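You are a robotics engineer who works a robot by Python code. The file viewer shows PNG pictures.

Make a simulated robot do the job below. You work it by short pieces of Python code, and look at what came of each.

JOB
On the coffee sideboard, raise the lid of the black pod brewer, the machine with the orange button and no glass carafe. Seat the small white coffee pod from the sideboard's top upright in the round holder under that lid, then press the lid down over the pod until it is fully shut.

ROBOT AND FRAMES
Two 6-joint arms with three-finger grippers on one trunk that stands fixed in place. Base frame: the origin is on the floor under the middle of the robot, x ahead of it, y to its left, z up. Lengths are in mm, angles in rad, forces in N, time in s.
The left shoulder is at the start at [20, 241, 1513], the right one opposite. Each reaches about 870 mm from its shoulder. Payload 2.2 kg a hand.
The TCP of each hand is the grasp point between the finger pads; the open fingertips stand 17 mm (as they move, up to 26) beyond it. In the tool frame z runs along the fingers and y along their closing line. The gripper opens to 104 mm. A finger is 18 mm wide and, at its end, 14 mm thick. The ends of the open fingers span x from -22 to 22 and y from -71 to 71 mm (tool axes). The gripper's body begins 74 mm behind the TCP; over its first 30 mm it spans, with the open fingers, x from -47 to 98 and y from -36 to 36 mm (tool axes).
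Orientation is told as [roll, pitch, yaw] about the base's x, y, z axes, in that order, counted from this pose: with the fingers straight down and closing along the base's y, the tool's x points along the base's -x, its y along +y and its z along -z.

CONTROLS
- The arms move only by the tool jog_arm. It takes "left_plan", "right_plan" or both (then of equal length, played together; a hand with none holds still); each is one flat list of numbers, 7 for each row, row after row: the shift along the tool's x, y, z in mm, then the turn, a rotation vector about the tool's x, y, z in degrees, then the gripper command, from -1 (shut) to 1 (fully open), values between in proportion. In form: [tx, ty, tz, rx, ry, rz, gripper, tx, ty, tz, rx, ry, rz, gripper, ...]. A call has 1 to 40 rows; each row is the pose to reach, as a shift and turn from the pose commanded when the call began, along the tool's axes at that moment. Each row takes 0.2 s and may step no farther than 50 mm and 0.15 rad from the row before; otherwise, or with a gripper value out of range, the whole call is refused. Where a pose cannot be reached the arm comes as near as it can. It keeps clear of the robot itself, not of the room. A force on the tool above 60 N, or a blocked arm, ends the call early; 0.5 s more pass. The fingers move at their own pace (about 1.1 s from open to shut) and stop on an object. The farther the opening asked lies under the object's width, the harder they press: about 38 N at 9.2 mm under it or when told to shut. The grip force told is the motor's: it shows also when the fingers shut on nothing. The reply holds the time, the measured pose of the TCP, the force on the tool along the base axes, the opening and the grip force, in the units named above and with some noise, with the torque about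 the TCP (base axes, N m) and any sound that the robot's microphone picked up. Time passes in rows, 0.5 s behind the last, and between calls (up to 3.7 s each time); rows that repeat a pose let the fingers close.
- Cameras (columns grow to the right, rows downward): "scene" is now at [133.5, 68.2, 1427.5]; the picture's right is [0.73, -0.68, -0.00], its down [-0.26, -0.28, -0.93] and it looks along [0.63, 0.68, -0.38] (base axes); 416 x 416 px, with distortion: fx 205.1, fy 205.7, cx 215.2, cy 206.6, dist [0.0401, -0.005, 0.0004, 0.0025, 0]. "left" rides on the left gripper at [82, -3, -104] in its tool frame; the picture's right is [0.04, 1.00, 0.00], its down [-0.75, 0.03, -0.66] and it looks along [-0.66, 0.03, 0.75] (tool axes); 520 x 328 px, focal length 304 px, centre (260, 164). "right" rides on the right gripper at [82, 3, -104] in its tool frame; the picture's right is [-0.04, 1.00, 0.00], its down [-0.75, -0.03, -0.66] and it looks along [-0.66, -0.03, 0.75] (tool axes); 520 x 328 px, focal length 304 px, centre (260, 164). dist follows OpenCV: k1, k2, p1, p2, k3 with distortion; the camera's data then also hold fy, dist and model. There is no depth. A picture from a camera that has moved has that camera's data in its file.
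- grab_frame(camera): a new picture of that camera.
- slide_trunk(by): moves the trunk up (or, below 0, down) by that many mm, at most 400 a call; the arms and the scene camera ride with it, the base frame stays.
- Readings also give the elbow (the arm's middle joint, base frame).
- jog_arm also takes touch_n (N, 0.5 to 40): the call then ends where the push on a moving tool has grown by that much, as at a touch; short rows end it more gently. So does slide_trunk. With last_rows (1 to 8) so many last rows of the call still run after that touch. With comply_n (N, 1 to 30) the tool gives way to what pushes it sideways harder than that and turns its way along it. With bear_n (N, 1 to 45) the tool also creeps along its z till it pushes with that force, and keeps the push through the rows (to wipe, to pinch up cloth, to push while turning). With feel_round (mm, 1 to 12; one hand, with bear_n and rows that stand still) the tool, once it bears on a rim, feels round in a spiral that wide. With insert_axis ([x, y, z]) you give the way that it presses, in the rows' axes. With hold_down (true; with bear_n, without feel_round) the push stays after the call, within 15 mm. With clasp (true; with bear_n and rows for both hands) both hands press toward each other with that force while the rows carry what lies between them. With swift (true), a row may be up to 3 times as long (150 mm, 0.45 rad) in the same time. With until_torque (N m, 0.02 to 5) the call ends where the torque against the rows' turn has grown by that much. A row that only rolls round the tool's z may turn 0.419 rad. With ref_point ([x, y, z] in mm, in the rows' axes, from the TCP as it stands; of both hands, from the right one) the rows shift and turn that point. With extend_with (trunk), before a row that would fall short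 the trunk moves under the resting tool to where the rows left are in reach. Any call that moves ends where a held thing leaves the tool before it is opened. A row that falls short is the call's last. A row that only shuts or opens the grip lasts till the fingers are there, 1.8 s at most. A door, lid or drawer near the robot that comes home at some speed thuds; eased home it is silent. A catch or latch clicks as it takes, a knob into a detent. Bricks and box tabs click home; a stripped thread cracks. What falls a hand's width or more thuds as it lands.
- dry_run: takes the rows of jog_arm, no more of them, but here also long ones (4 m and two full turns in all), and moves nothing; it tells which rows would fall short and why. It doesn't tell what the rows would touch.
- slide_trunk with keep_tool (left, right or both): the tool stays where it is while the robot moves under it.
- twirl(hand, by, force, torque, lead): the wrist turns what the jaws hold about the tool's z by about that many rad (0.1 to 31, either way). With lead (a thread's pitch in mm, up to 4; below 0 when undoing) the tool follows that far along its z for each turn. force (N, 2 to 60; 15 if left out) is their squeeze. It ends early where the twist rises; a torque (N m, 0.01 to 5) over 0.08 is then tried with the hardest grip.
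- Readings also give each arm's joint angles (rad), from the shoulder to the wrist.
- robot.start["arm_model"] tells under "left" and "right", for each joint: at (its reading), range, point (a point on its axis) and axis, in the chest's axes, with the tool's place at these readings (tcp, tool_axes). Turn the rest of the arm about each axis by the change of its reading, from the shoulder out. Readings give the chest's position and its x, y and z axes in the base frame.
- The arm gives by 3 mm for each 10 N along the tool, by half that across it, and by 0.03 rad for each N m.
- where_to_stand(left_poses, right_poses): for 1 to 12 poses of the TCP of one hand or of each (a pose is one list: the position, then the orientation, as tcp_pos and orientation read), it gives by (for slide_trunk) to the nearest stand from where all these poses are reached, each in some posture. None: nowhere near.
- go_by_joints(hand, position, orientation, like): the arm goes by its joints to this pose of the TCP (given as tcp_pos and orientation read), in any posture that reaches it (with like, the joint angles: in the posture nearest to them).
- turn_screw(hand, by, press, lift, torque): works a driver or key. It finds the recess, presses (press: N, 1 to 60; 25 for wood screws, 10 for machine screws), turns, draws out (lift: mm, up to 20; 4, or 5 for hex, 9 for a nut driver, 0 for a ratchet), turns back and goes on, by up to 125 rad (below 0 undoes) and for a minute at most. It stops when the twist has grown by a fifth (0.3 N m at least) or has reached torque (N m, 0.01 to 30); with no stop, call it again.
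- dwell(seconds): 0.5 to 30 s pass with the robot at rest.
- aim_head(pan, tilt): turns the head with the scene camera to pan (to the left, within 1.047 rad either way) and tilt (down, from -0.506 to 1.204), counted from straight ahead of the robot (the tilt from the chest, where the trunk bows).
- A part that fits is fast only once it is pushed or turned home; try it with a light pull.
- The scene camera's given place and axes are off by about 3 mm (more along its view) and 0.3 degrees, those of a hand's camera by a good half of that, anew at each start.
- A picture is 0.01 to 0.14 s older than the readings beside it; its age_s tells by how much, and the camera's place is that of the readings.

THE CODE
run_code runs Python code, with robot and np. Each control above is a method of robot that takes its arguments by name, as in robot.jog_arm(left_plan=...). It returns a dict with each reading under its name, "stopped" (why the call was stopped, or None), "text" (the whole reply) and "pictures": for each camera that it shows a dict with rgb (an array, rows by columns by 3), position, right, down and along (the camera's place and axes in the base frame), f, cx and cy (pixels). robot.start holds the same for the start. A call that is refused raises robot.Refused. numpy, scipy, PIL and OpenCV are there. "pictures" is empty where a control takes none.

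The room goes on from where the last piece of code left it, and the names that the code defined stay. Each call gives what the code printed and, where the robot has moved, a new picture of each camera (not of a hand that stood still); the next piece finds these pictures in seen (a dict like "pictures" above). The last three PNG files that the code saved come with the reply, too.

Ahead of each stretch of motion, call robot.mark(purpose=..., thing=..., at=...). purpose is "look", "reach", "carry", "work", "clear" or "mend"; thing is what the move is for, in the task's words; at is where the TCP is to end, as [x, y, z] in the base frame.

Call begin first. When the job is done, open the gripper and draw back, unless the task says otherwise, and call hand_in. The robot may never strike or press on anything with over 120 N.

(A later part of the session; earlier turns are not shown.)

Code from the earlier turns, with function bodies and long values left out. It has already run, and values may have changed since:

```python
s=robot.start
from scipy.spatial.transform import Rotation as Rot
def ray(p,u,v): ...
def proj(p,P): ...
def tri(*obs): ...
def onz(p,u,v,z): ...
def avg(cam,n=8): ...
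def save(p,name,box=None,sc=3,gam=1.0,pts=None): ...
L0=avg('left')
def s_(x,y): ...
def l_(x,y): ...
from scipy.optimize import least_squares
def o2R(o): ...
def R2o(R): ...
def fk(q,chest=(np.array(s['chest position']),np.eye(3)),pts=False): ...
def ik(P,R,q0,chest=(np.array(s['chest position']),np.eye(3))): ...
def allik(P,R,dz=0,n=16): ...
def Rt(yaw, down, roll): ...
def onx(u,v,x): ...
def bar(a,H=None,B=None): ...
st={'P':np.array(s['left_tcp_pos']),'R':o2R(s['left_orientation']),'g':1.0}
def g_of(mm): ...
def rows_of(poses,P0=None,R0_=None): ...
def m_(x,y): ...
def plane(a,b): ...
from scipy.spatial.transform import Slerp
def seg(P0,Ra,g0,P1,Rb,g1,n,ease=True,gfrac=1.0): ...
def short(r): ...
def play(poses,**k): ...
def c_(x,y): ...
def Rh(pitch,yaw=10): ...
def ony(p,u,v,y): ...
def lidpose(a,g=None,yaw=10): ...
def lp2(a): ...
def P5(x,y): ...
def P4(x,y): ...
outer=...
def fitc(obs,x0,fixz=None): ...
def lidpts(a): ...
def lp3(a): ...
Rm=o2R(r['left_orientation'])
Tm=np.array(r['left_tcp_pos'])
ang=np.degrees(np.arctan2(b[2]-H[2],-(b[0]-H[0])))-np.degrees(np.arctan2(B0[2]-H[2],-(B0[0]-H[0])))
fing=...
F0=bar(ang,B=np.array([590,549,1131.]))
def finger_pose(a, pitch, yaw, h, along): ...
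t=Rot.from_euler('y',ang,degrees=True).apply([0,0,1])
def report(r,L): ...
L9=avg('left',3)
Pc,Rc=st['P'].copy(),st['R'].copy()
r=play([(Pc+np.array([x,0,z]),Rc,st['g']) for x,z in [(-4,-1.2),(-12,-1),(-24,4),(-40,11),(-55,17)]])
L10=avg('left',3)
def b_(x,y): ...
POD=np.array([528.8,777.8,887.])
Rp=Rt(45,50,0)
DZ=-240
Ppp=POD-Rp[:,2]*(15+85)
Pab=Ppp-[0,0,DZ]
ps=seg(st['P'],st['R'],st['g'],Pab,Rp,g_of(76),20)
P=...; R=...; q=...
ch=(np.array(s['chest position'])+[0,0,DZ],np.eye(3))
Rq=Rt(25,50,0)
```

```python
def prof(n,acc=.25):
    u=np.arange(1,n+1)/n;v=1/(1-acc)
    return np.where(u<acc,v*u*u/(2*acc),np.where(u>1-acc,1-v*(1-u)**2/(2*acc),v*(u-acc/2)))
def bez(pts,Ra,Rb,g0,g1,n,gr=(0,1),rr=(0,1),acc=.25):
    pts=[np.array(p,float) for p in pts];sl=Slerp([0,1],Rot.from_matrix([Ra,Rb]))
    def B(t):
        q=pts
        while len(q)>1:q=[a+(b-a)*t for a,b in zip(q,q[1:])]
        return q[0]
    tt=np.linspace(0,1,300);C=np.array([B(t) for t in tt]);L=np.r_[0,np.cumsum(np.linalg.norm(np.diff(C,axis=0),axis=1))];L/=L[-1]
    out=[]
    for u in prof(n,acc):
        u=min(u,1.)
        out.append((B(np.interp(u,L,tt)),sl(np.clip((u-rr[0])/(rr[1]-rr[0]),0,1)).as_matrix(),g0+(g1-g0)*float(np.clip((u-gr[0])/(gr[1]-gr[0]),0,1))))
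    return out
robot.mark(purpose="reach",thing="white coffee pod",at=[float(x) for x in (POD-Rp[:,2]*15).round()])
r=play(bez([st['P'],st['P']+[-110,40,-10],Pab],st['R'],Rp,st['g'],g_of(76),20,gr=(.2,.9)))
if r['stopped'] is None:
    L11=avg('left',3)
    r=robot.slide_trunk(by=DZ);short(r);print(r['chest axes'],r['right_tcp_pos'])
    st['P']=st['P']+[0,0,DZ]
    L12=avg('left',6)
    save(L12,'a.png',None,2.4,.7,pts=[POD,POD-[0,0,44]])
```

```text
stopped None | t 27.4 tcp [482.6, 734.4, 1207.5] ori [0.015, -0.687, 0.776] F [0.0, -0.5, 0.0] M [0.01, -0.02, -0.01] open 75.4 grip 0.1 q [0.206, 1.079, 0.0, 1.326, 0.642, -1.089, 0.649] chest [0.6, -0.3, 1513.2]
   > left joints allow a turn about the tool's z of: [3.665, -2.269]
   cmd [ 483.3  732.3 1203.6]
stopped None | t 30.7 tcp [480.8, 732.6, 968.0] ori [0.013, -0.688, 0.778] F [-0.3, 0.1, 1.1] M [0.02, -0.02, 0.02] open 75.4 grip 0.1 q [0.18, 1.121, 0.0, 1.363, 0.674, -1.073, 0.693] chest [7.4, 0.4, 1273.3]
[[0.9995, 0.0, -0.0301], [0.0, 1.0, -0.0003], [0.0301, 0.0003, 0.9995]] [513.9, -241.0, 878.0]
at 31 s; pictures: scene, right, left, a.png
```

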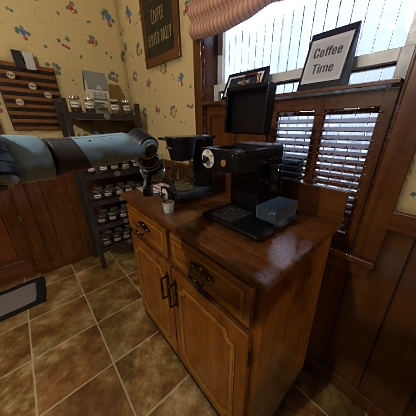

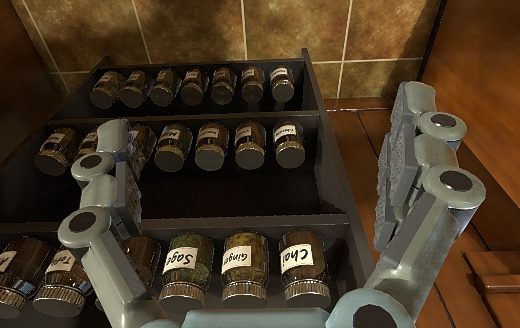

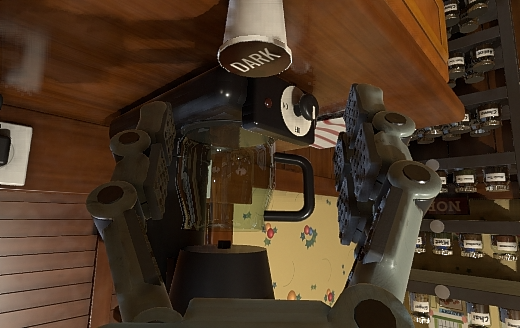

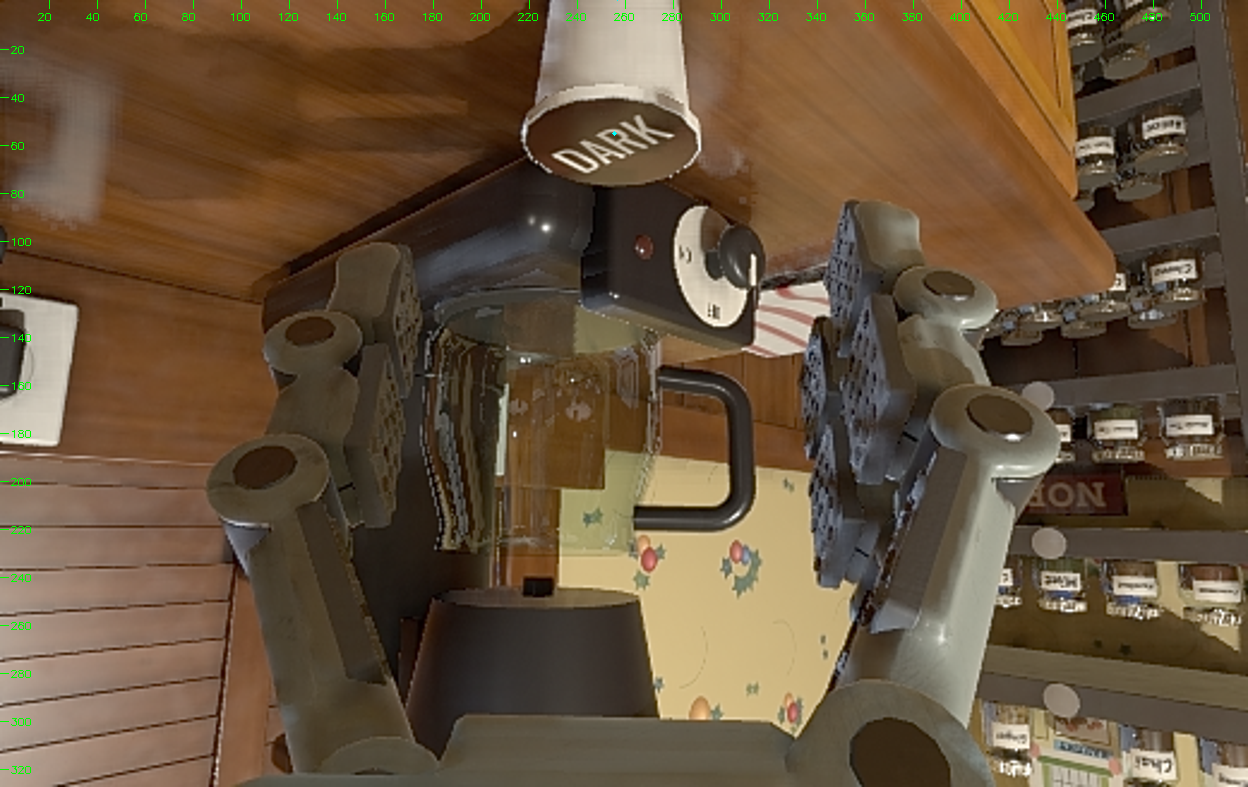

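```python
save(L12,'a.png',(205,0,305,90),10,.8)
save(L11,'b.png',None,2,.7,pts=[POD])
S12=avg('scene',8)
save(S12,'c.png',(150,185,190,225),20,.7,pts=[POD,POD-[0,0,44]])
```

```text
at 31 s; pictures: a.png, b.png, c.png
```

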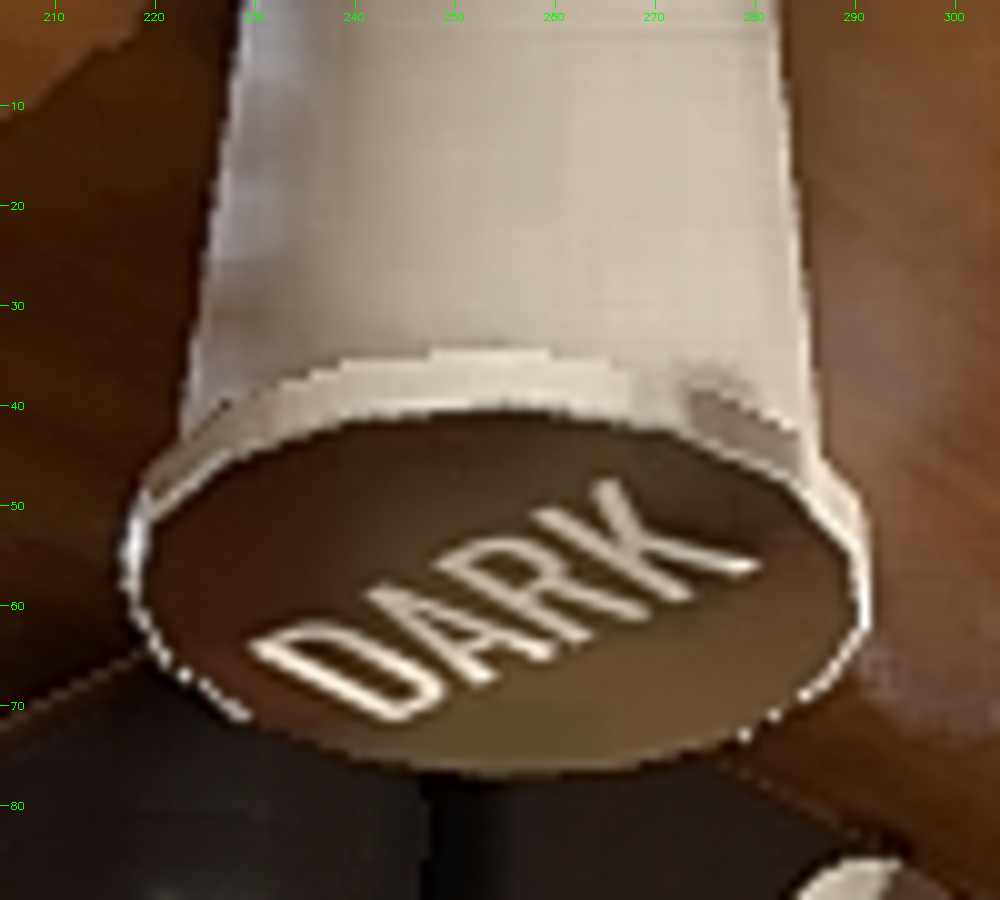

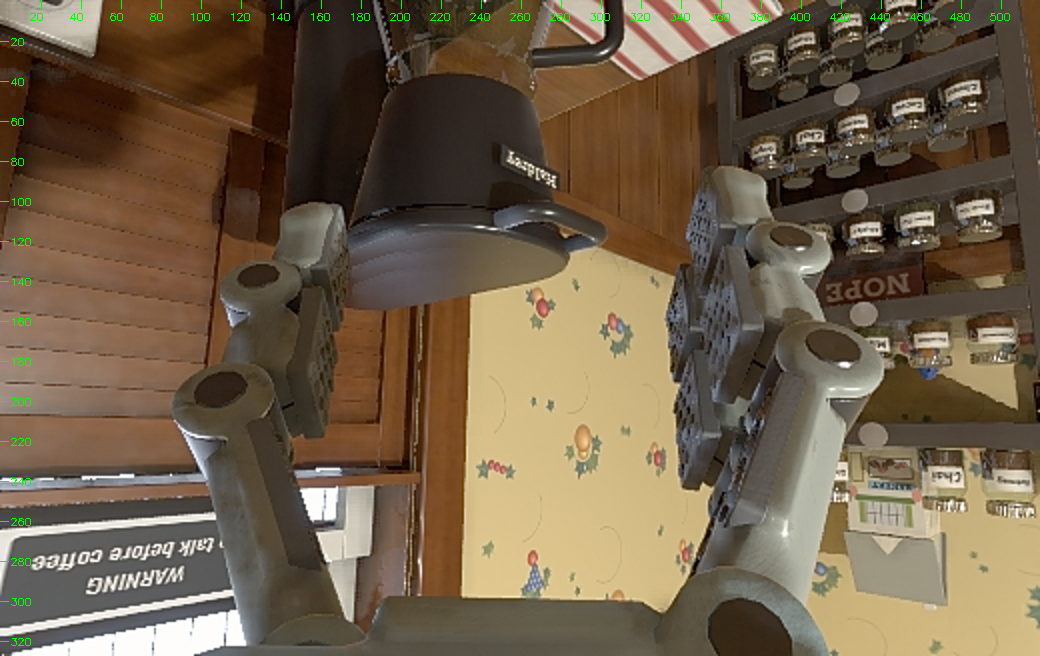

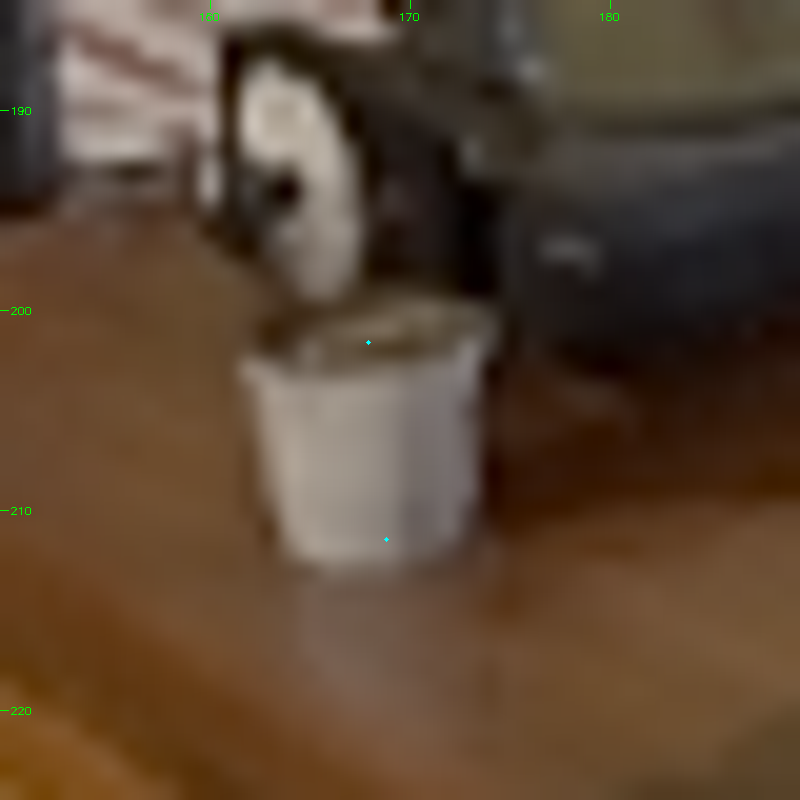

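```python
def Q(x,y): return (L12,205+x/10-.5,y/10-.5)
rim2=[Q(*a) for a in [(123,570),(872,600),(500,402),(520,777),(240,722),(810,700),(300,432),(720,435)]]
rim0=[(L0,395+x/16-.5,45+y/16-.5) for x,y in [(608,380),(500,258),(252,450),(370,590),(535,522),(370,295),(280,548),(585,300)]]
fp=fitc(rim2+rim0,[528,778,887,25]);print(fp)
print(tri((S12,150+372/20-.5,185+335/20-.5),Q(498,600)), tri(s_(107,578),Q(498,600)))
Tm=np.array(r['left_tcp_pos']);Rm=o2R(r['left_orientation'])
print(Rm.T@(fp[0][:3]-Tm))
for nm,(x,y) in {'tip in':(408,248),'tip top':(375,243),'tip out':(338,260)}.items(): print(nm,onx(x/2.4-.5,y/2.4-.5,9))
for nm,(x,y) in {'tip in':(848,203),'tip top':(875,202),'tip out':(915,218)}.items(): print(nm,onx(x/2.4-.5,y/2.4-.5,22))
```

```text
(array([526.7, 774.6, 893.1,  25.4]), array([-0.2, -0.2, -0.2, -0.2,  0. , -0.2, -0.5,  0.3, -0.4,  0.5,  0.2,
        0.6,  0.4,  0.3, -0.4, -0.1]))
(array([530.9, 779.1, 888.2]), [0.6, 0.6]) (array([524.6, 771.8, 893. ]), [1.0, 1.0])
[-0.46902531 -3.56302117 97.30315974]
tip in [  9.  -43.   21.8]
tip top [  9.  -49.7  23.2]
tip out [  9.  -54.9  16.4]
tip in [22.  40.2 21.7]
tip top [22.  45.5 22.6]
tip out [22.  51.3 16.7]
at 31 s; pictures: none, as the robot has not moved
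```

```python
def sync(r):
    st['P']=np.array(r['left_tcp_pos']);st['R']=o2R(r['left_orientation'])
sync(r)
POD=np.array([527.2,775.3,892.3])+Rp[:,1]*1.5
r=play(seg(st['P'],st['R'],st['g'],POD-Rp[:,2]*32,Rp,g_of(70),5))
L13=avg('left',6)
save(L13,'a.png',(140,0,400,200),4.5,.8,pts=[POD,POD-[0,0,45]])
```

```text
stopped None | t 32.3 tcp [512.4, 761.4, 918.5] ori [0.001, -0.702, 0.784] F [-0.6, 0.5, 0.2] M [-0.03, -0.02, -0.04] open 69.4 grip 0.1 q [0.415, 0.918, 0.0, 1.028, 0.545, -0.951, 0.447] chest [7.9, 0.6, 1272.8]
   > left joints allow a turn about the tool's z of: [3.316, -2.443]
   cmd [511.6 761.8 916.8]
at 32 s; pictures: scene, left, a.png
```

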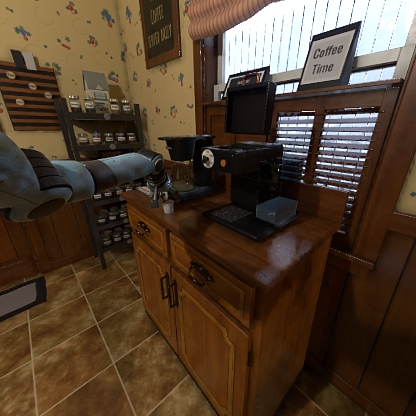

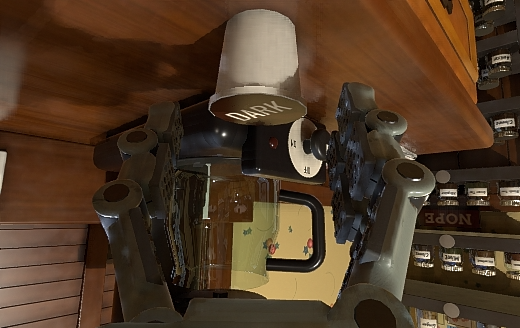

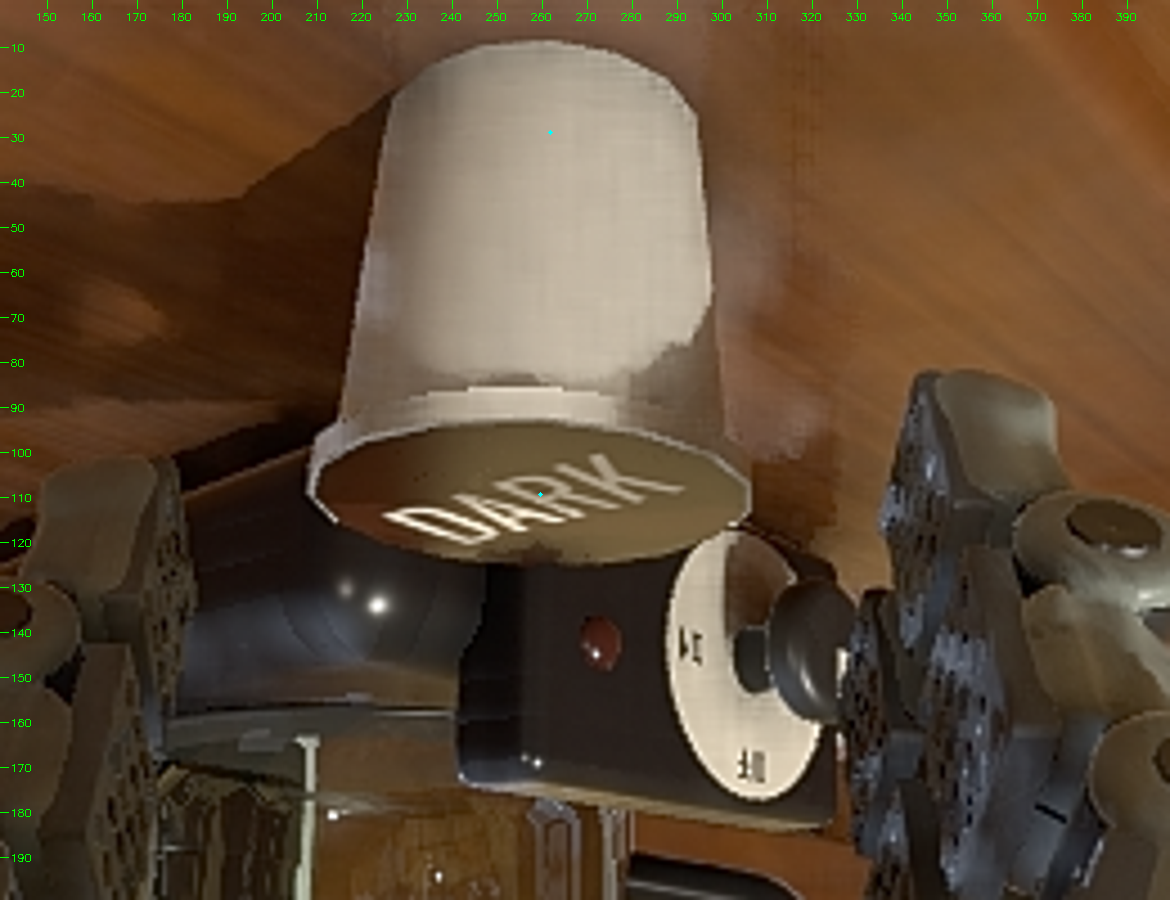

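```python
def Q3(x,y): return (L13,140+x/4.5-.5,y/4.5-.5)
rim3=[Q3(*a) for a in [(307,490),(752,498),(525,419),(540,565),(335,524),(735,526),(400,433),(660,438),(420,553),(650,555)]]
fp=fitc(rim2+rim3,[528,778,887,25]);print(fp)
fp2=fitc(rim2+rim3+rim0,[528,778,887,25]);print(fp2[0])
bot=[Q3(*a) for a in [(392,98),(440,62),(545,40),(640,65),(695,115)]]
c=fp[0]
rr=least_squares(lambda x:[np.hypot(*((lambda o,d:o+d*(x[0]-o[2])/d[2])(*ray(*b))[:2]-c[:2]))-x[1] for b in bot],[848,19]);print(rr.x,rr.fun)
Tm=np.array(r['left_tcp_pos']);Rm=o2R(r['left_orientation'])
print(Rm.T@(fp[0][:3]-Tm))
```

```text
(array([524.2, 772.4, 894.9,  24.5]), array([ 0.5, -0. ,  0. , -0. ,  0.3, -0.1, -0.2,  0.5, -0.4,  0.1, -0. ,
       -0.1, -0. ,  0. , -0.5, -0.1, -0.1, -0.3]))
[526.3 774.3 893.7  25.2]
[851.68843933  18.28520978] [-0.24012863 -0.4129741   0.25431447  0.08497966  0.31380859]
[ 2.92900029 -0.57157444 28.43051635]
at 32 s; pictures: none, as the robot has not moved
```

```python
sync(r)
POD=np.array([525.2,773.3,894.3])+Rp[:,1]*1.3
Pg=POD-[0,0,1.5]-Rp[:,2]*13.5
ps=seg(st['P'],st['R'],st['g'],Pg,Rp,g_of(64),3)+[(Pg,Rp,g_of(45))]*2
r=play(ps)
L14=avg('left',4)
save(L14,'a.png',(140,0,400,200),4.5,.7,pts=[POD,POD-[0,0,44]])
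```

```text
stopped None | t 34.0 tcp [518.3, 768.3, 903.4] ori [-0.001, -0.696, 0.78] F [-0.1, 0.1, 0.9] M [0.0, 0.0, -0.02] open 46.9 grip 5.1 q [0.485, 0.878, 0.0, 0.913, 0.525, -0.906, 0.375] chest [7.7, 0.5, 1272.8]
   > left joints allow a turn about the tool's z of: [3.316, -2.618]
   cmd [518.1 768.1 903.1]
at 34 s; pictures: scene, left, a.png
```

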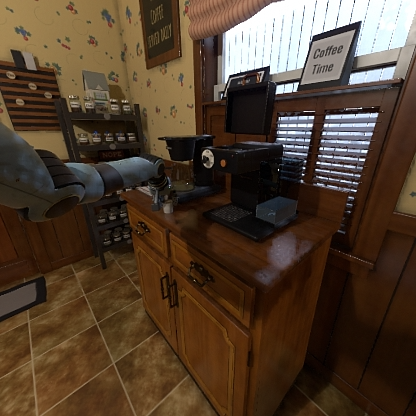

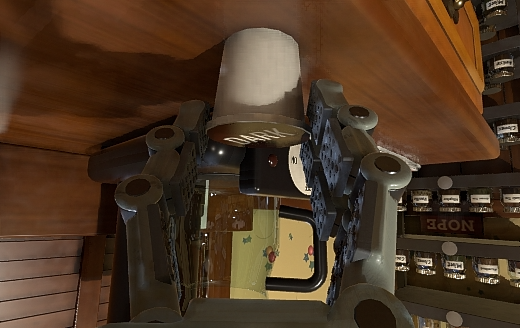

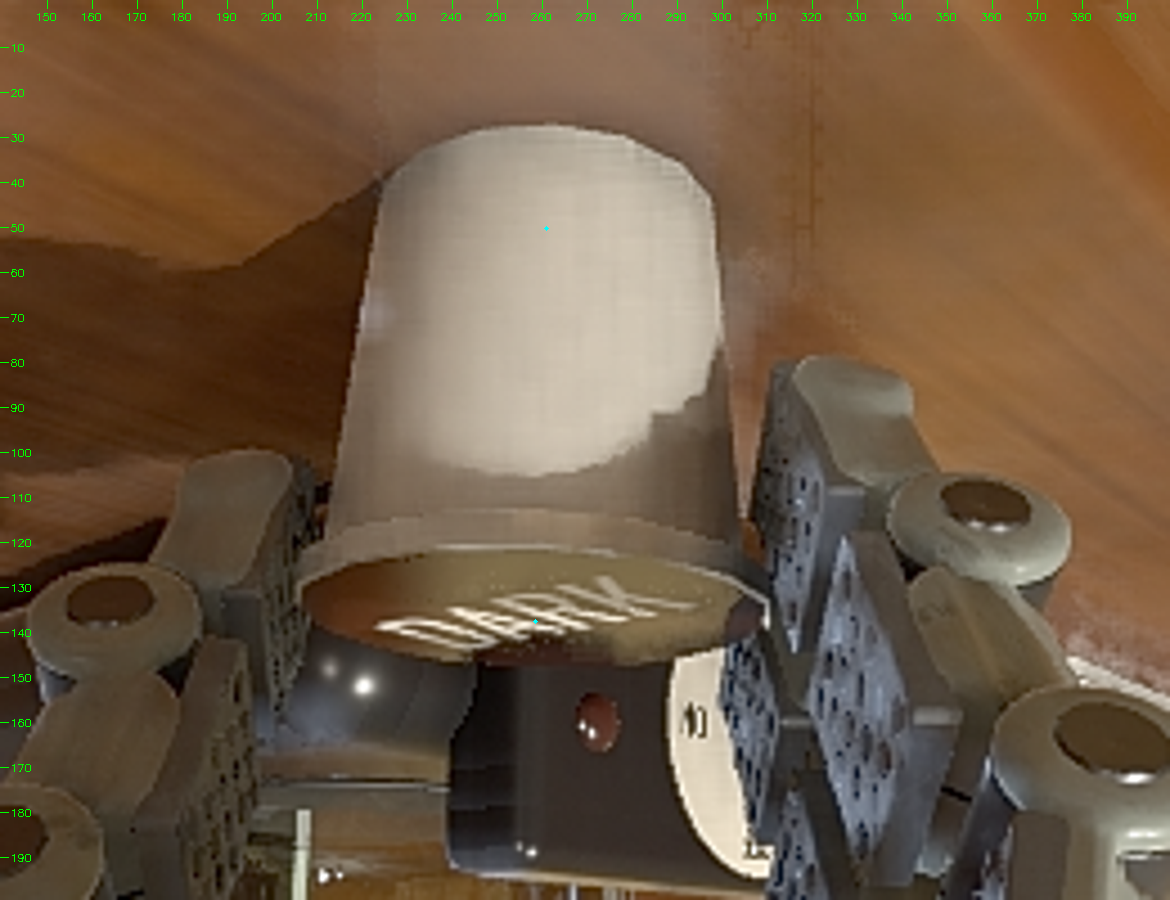

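```python
def Q4(x,y): return (L14,140+x/4.5-.5,y/4.5-.5)
rim4=[Q4(*a) for a in [(297,598),(769,612),(530,545),(540,665),(400,555),(680,565),(380,645),(680,657)]]
f4=fitc(rim4+rim3+rim2,[525,773,894,24.6]);print(f4)
Tm=np.array(r['left_tcp_pos']);Rm=o2R(r['left_orientation'])
podT=Rm.T@(f4[0][:3]-Tm);print(podT)
sync(r)
HOL=np.array([661.8,550.4,1106.])
Rq=Rt(20,50,0)
Pseat=np.array([HOL[0],HOL[1],1132])-Rq@podT
Phov=Pseat+[0,0,38]
g=g_of(42)
ps=[(st['P'],st['R'],g)]+bez([st['P'],st['P']+[-5,-5,170],[500,640,1270],Phov+[-45,0,35],Phov],st['R'],Rq,g,g,18,rr=(.15,.9))
for P,R,_ in ps: print(P.round(),(P+R@podT-[0,0,44]).round())
d=robot.dry_run(left_plan=rows_of(ps))['text'];print(d)
if 'every row' in d:
    robot.mark(purpose="carry",thing="white coffee pod into the round holder",at=[float(x) for x in Pseat.round()])
    r=play(ps)
    L15=avg('left',6)
    th=np.linspace(0,2*np.pi,24,endpoint=False)
    def circ(c,rad): return [np.array(c)+[rad*np.cos(t),rad*np.sin(t),0] for t in th]
    save(L15,'a.png',(140,0,400,200),4.5,.55,pts=circ(HOL,25.8))
    S15=avg('scene',8)
    save(S15,'c.png',(195,110,275,180),13,.55,pts=circ(HOL,25.8))
```

```text
(array([525.6, 774.2, 893.8,  24.8]), array([-1.1,  0.3,  0.3, -0.5, -0.1,  0.2, -0.9, -0.3,  0.1, -0. , -0.3,
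        0.3,  0.5,  0.2, -0.6, -0.4,  0.4,  0. ,  0.9, -0.2,  0.2, -0.1,
        0.4, -0.3,  0. ,  0.6]))
[-1.01181227 -0.92619451 13.35583766]
[518. 768. 903.] [526. 774. 850.]
[518. 768. 907.] [525. 774. 854.]
[518. 767. 919.] [525. 773. 866.]
[517. 765. 939.] [525. 771. 885.]
[516. 761. 966.] [524. 767. 912.]
[ 516.  753. 1000.] [523. 759. 946.]
[ 516.  742. 1033.] [524. 747. 980.]
[ 517.  729. 1066.] [ 525.  734. 1013.]
[ 519.  713. 1098.] [ 528.  718. 1044.]
[ 524.  694. 1128.] [ 532.  699. 1074.]
[ 531.  673. 1155.] [ 539.  677. 1102.]
[ 541.  649. 1179.] [ 550.  653. 1126.]
[ 557.  623. 1197.] [ 566.  626. 1144.]
[ 577.  596. 1207.] [ 586.  598. 1153.]
[ 602.  572. 1206.] [ 611.  574. 1152.]
[ 624.  557. 1198.] [ 633.  559. 1144.]
[ 640.  550. 1189.] [ 649.  553. 1135.]
[ 650.  548. 1182.] [ 659.  551. 1128.]
[ 653.  548. 1180.] [ 662.  550. 1126.]
every row is in reach
stopped None | t 38.5 tcp [654.8, 550.6, 1179.8] ori [-0.001, -0.697, 0.358] F [-1.1, -0.2, -0.4] M [-0.02, -0.01, 0.01] open 46.9 grip 13.7 q [1.038, 0.597, 0.0, 1.276, 0.337, -1.627, 0.096] chest [8.0, 0.6, 1272.8]
   > left joints allow a turn about the tool's z of: [2.967, -2.793]
   cmd [ 652.7  548.1 1179.6]
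at 39 s; pictures: scene, left, a.png, c.png
```

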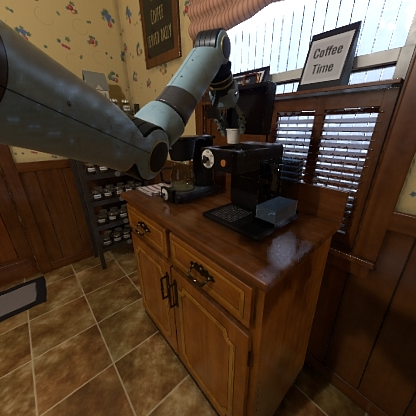

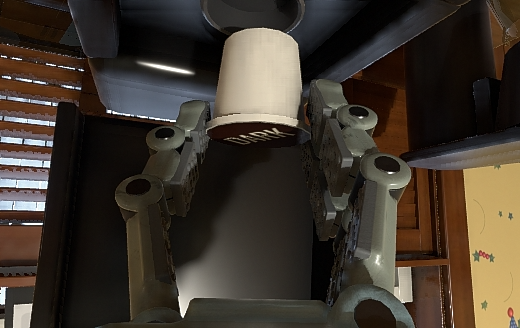

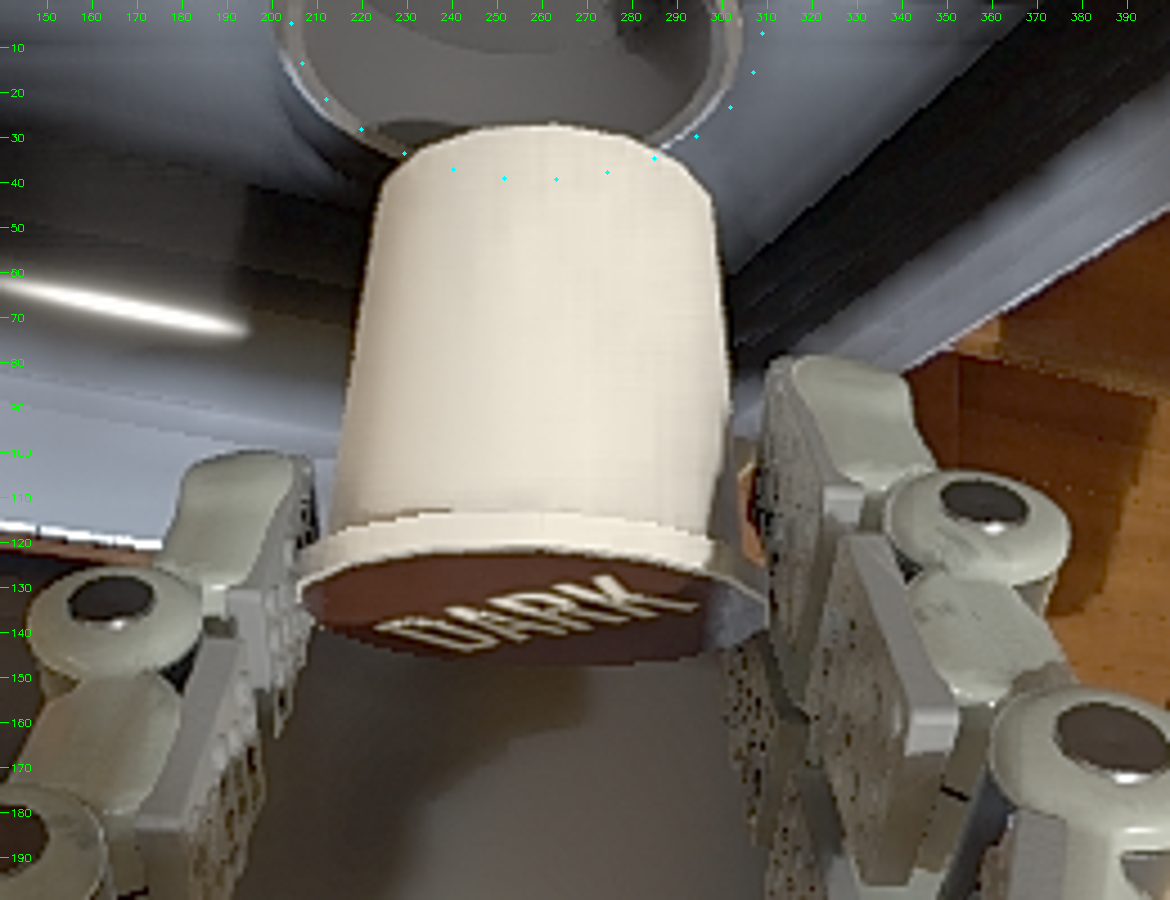

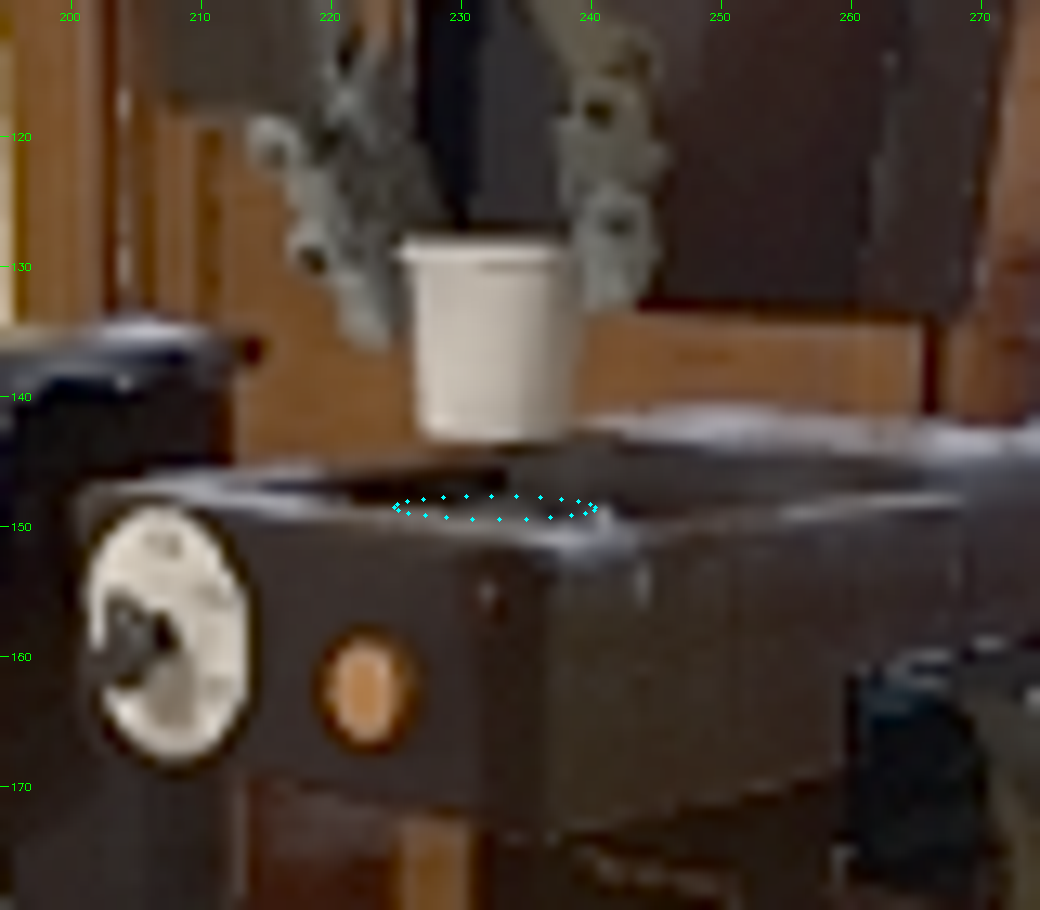

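```python
def Q5(x,y): return (L15,140+x/4.5-.5,y/4.5-.5)
ring5=[Q5(*a) for a in [(274,15),(288,80),(335,128),(385,155),(744,20),(730,90),(690,135)]]
f5=fitc(ring5,[662,550,1106,25.8],fixz=1106);print(f5)
f5b=fitc(ring5+outer,[662,550,1106,25.8]);print(f5b)
sync(r)
print('pod',st['P']+st['R']@podT)
HOL=np.array([662.5,549.2,1105.6])
P=np.array([HOL[0],HOL[1],HOL[2]+44+4])-Rq@podT
r=play(seg(st['P'],st['R'],st['g'],P,Rq,st['g'],3))
L16=avg('left',6)
Tm=np.array(r['left_tcp_pos']);Rm=o2R(r['left_orientation']);pc=Tm+Rm@podT;print(pc)
save(L16,'a.png',(180,0,340,160),7,.55,pts=circ(HOL,25.8)+circ(pc-[0,0,43.5],18.5))
```

```text
(array([ 663.5,  548.9, 1106. ,   26. ]), array([-0.2,  0.3,  0.1, -0.2,  0.1, -0.1, -0. ]))
(array([ 663.1,  549.6, 1105.3,   26.1]), array([ 0.6,  1.2,  1. ,  0.7, -0.9, -0.5, -0. ,  0.5,  0.7, -0.8, -0.2,
        0.9, -0.9, -0.7,  0.1, -0.2,  0.2, -1.2,  0.1, -0.1]))
pod [ 663.88512592  552.99578818 1170.20934382]
stopped None | t 39.4 tcp [651.3, 545.6, 1163.6] ori [0.001, -0.697, 0.35] F [0.2, 0.2, 0.0] M [-0.01, 0.05, 0.02] open 46.9 grip 13.0 q [0.988, 0.604, 0.0, 1.306, 0.356, -1.607, 0.11] chest [8.0, 0.5, 1272.8]
   > left joints allow a turn about the tool's z of: [2.967, -2.793]
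   cmd [ 653.4  546.9 1163.2]
[ 660.39595892  547.94853123 1154.00792346]
at 39 s; pictures: scene, left, a.png
```

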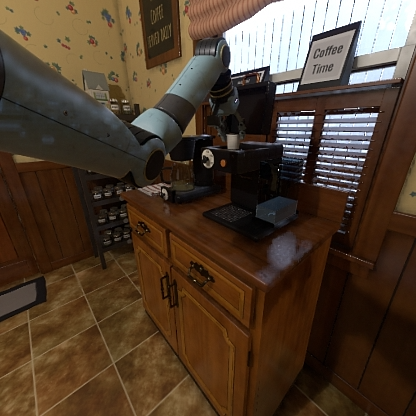

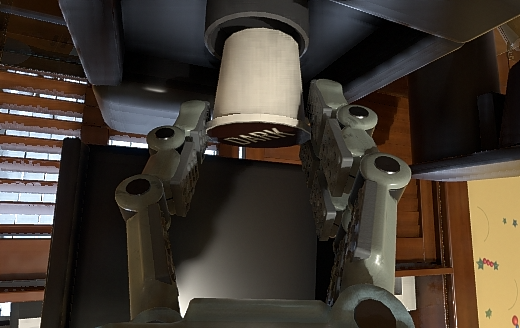

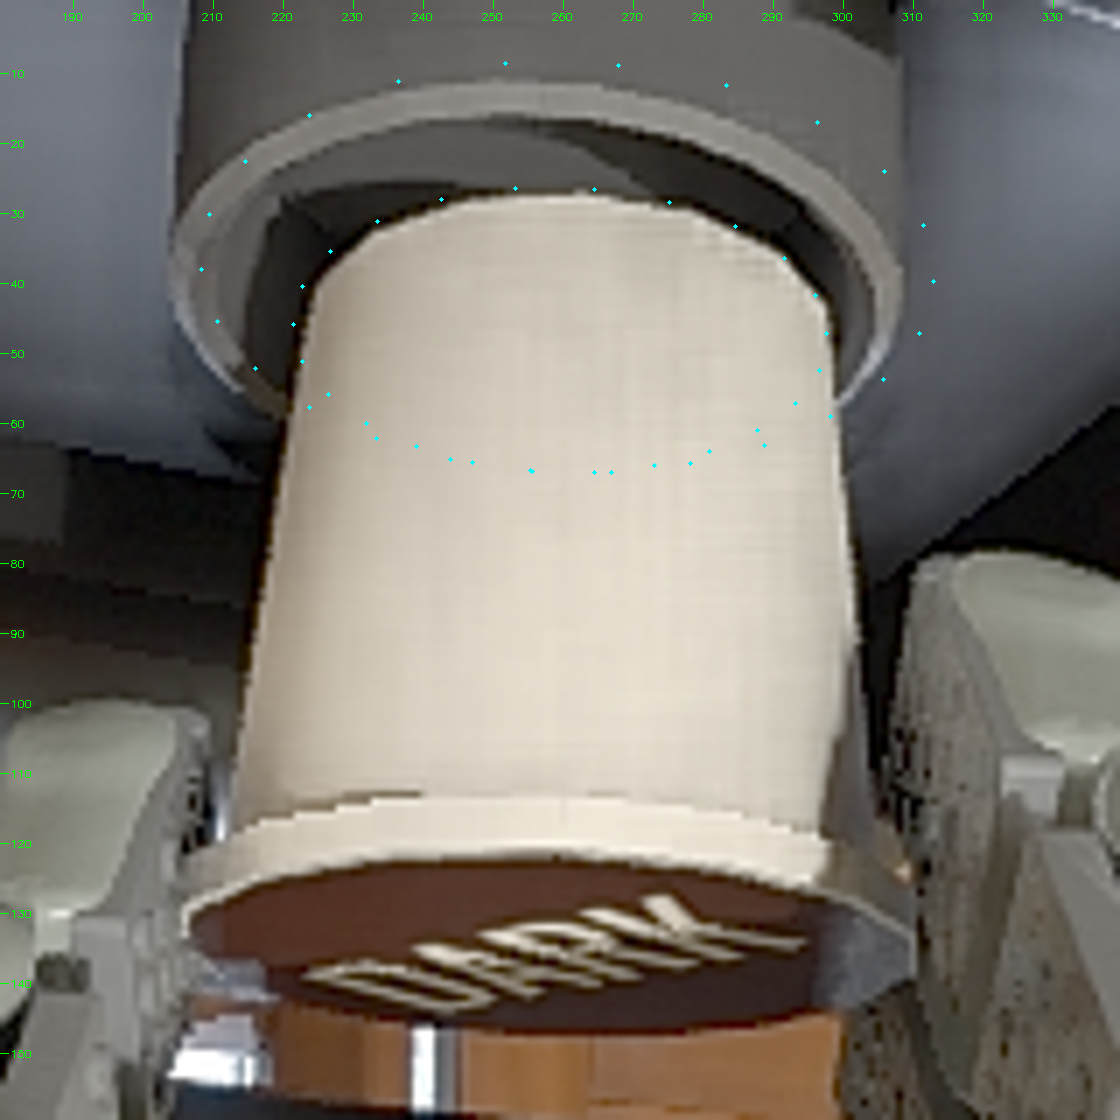

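```python
def Q6(x,y): return (L16,180+x/7-.5,y/7-.5)
ring6=[Q6(*a) for a in [(170,270),(240,158),(380,97),(530,80),(700,104),(830,170),(902,285),(880,365),(842,402),(195,350),(240,395)]]
print(fitc(ring6,[662,550,1106,25.8],fixz=1106))
f6=fitc(ring6+ring5,[662,550,1106,25.8]);print(f6)
in6=[Q6(*a) for a in [(213,275),(280,178),(400,128),(530,115),(680,135),(800,190),(866,295),(850,350),(240,350)]]
print(fitc(in6,[662,550,1106,22.8],fixz=1106))
pb=[Q6(*a) for a in [(318,275),(380,228),(470,200),(570,191),(690,208),(775,250),(826,305)]]
print(fitc(pb,[662,550,1110,18.5],fixz=pc[2]-43.5))
```

```text
(array([ 664.7,  547.7, 1106. ,   26. ]), array([-0. , -0.2, -0.1,  0. ,  0.2,  0.1, -0. ,  0. , -0.2,  0.1,  0.1]))
(array([ 660.8,  547.1, 1108.2,   25.4]), array([ 0.6,  0.2,  0. ,  0. , -0. , -0.4, -0.8, -0.6, -0.6,  0.7,  0.5,
       -1. , -0.4, -0.3, -0.4,  0.9,  0.7,  0.6]))
(array([ 664.7,  548. , 1105.8,   23.2]), array([ 0.2, -0.1, -0.1, -0.1, -0. ,  0.1,  0.1, -0.2, -0.1]))
(array([ 660.6,  548.6, 1107.3,   18.6]), array([ 0. , -0. , -0.1,  0. ,  0.1, -0. , -0. ]))
at 39 s; pictures: none, as the robot has not moved
```

```python
sync(r);Pc=st['P'].copy();Rc=st['R'].copy()
r=play([(Pc+np.array([x,y,z]),Rc,st['g']) for x,y,z in [(2.4,-1,-3),(2.6,-1,-9),(2.6,-1,-15),(2.6,-1,-19),(2.6,-1,-21.5),(2.6,-1,-24),(2.6,-1,-26.5),(2.6,-1,-29),(2.6,-1,-31.5)]],touch_n=2.5)
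L17=avg('left',6)
Tm=np.array(r['left_tcp_pos']);Rm=o2R(r['left_orientation']);pc=Tm+Rm@podT;print(pc)
save(L17,'a.png',(170,0,350,170),6,.55)
```

```text
stopped stopped in row 6 (left hand): the force on the tool changed by as much as was asked; the commanded pose now lies on the row's line, as far along as the tool got | t 41.3 tcp [655.2, 545.2, 1144.6] ori [0.0, -0.7, 0.349] F [0.2, -0.4, -0.2] M [-0.01, 0.01, 0.02] open 46.9 grip 12.9 q [0.951, 0.599, 0.0, 1.304, 0.358, -1.567, 0.119] chest [7.8, 0.5, 1272.8]
   > left joints allow a turn about the tool's z of: [2.967, -2.793]
   > stopped in row 6 (left hand): the force on the tool changed by as much as was asked; the commanded pose now lies on the row's line, as far along as the tool got
   cmd [ 655.2  545.2 1144.6]
[ 664.32931542  547.53650629 1135.03671927]
at 41 s; pictures: scene, left, a.png
```

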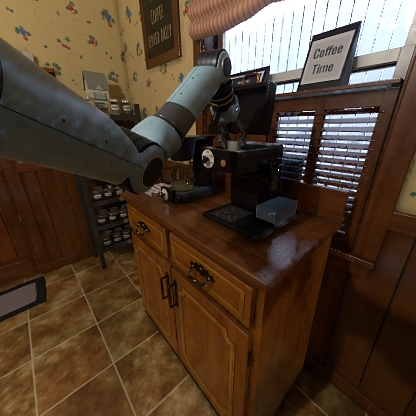

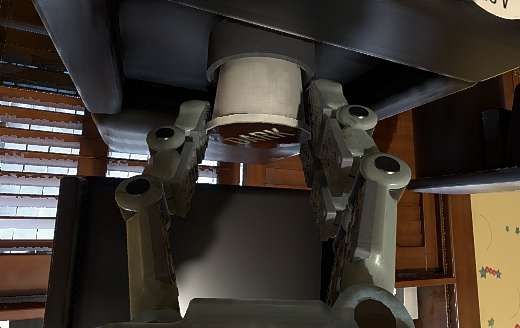

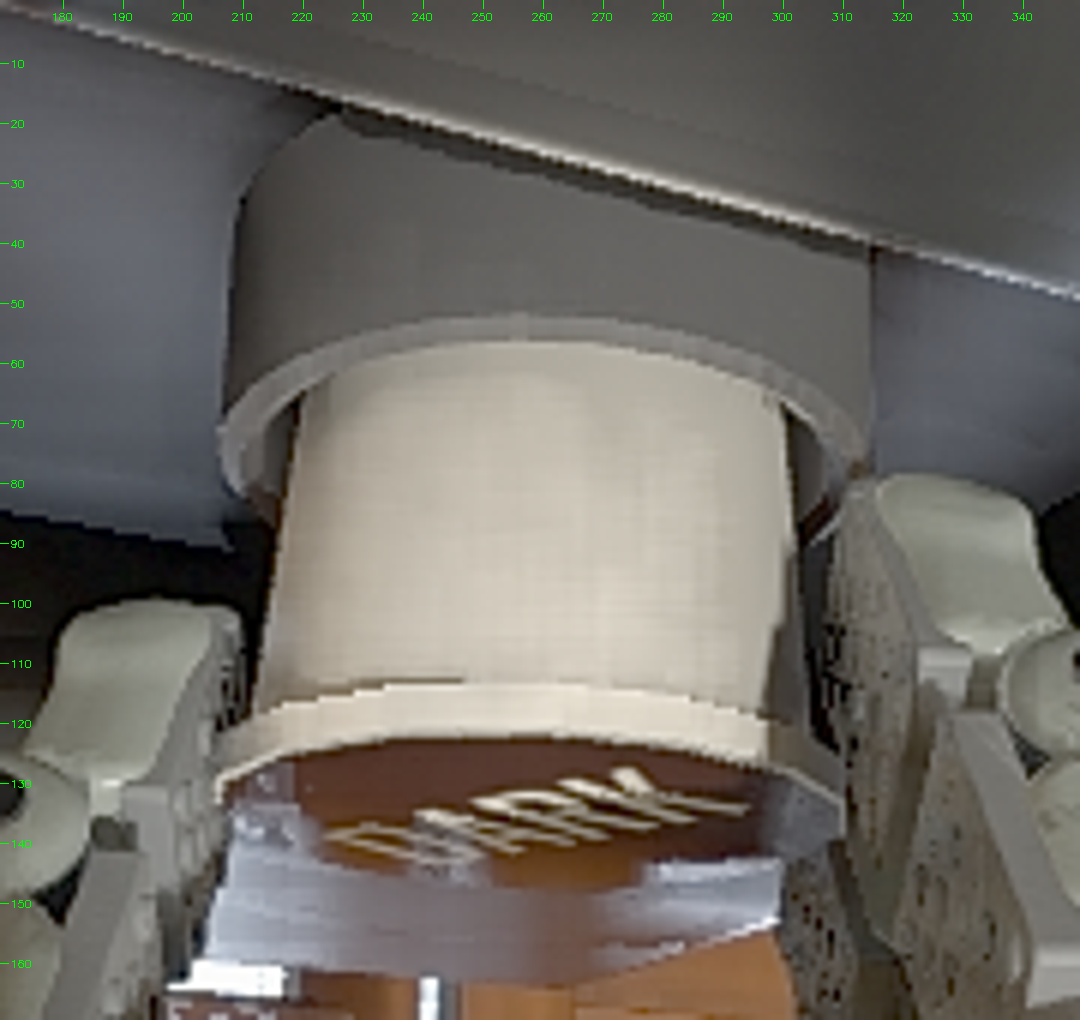

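```python
Pc=st['P'].copy();Rc=st['R'].copy()
Pb=Pc-Rc[:,2]*60
robot.mark(purpose="clear",thing="white coffee pod seated in the holder",at=[float(x) for x in Pb.round()])
g=g_of(66)
r=play([(Pc,Rc,g)]+seg(Pc,Rc,g,Pb,Rc,g,5))
L18=avg('left',6)
save(L18,'a.png',(180,0,340,140),7,.55,pts=circ(pc,24.8))
S18=avg('scene',8)
save(S18,'c.png',(195,60,295,180),9,.55,pts=lidpts(95))
```

```text
stopped None | t 43.4 tcp [618.3, 531.1, 1189.9] ori [0.0, -0.7, 0.349] F [0.1, 0.2, 1.0] M [0.0, 0.01, 0.03] open 66.7 grip 0.1 q [0.948, 0.654, 0.0, 1.484, 0.419, -1.733, 0.18] chest [7.9, 0.6, 1272.8]
   > left joints allow a turn about the tool's z of: [3.142, -2.793]
   cmd [ 618.9  532.  1190.5]
at 43 s; pictures: scene, left, a.png, c.png
```

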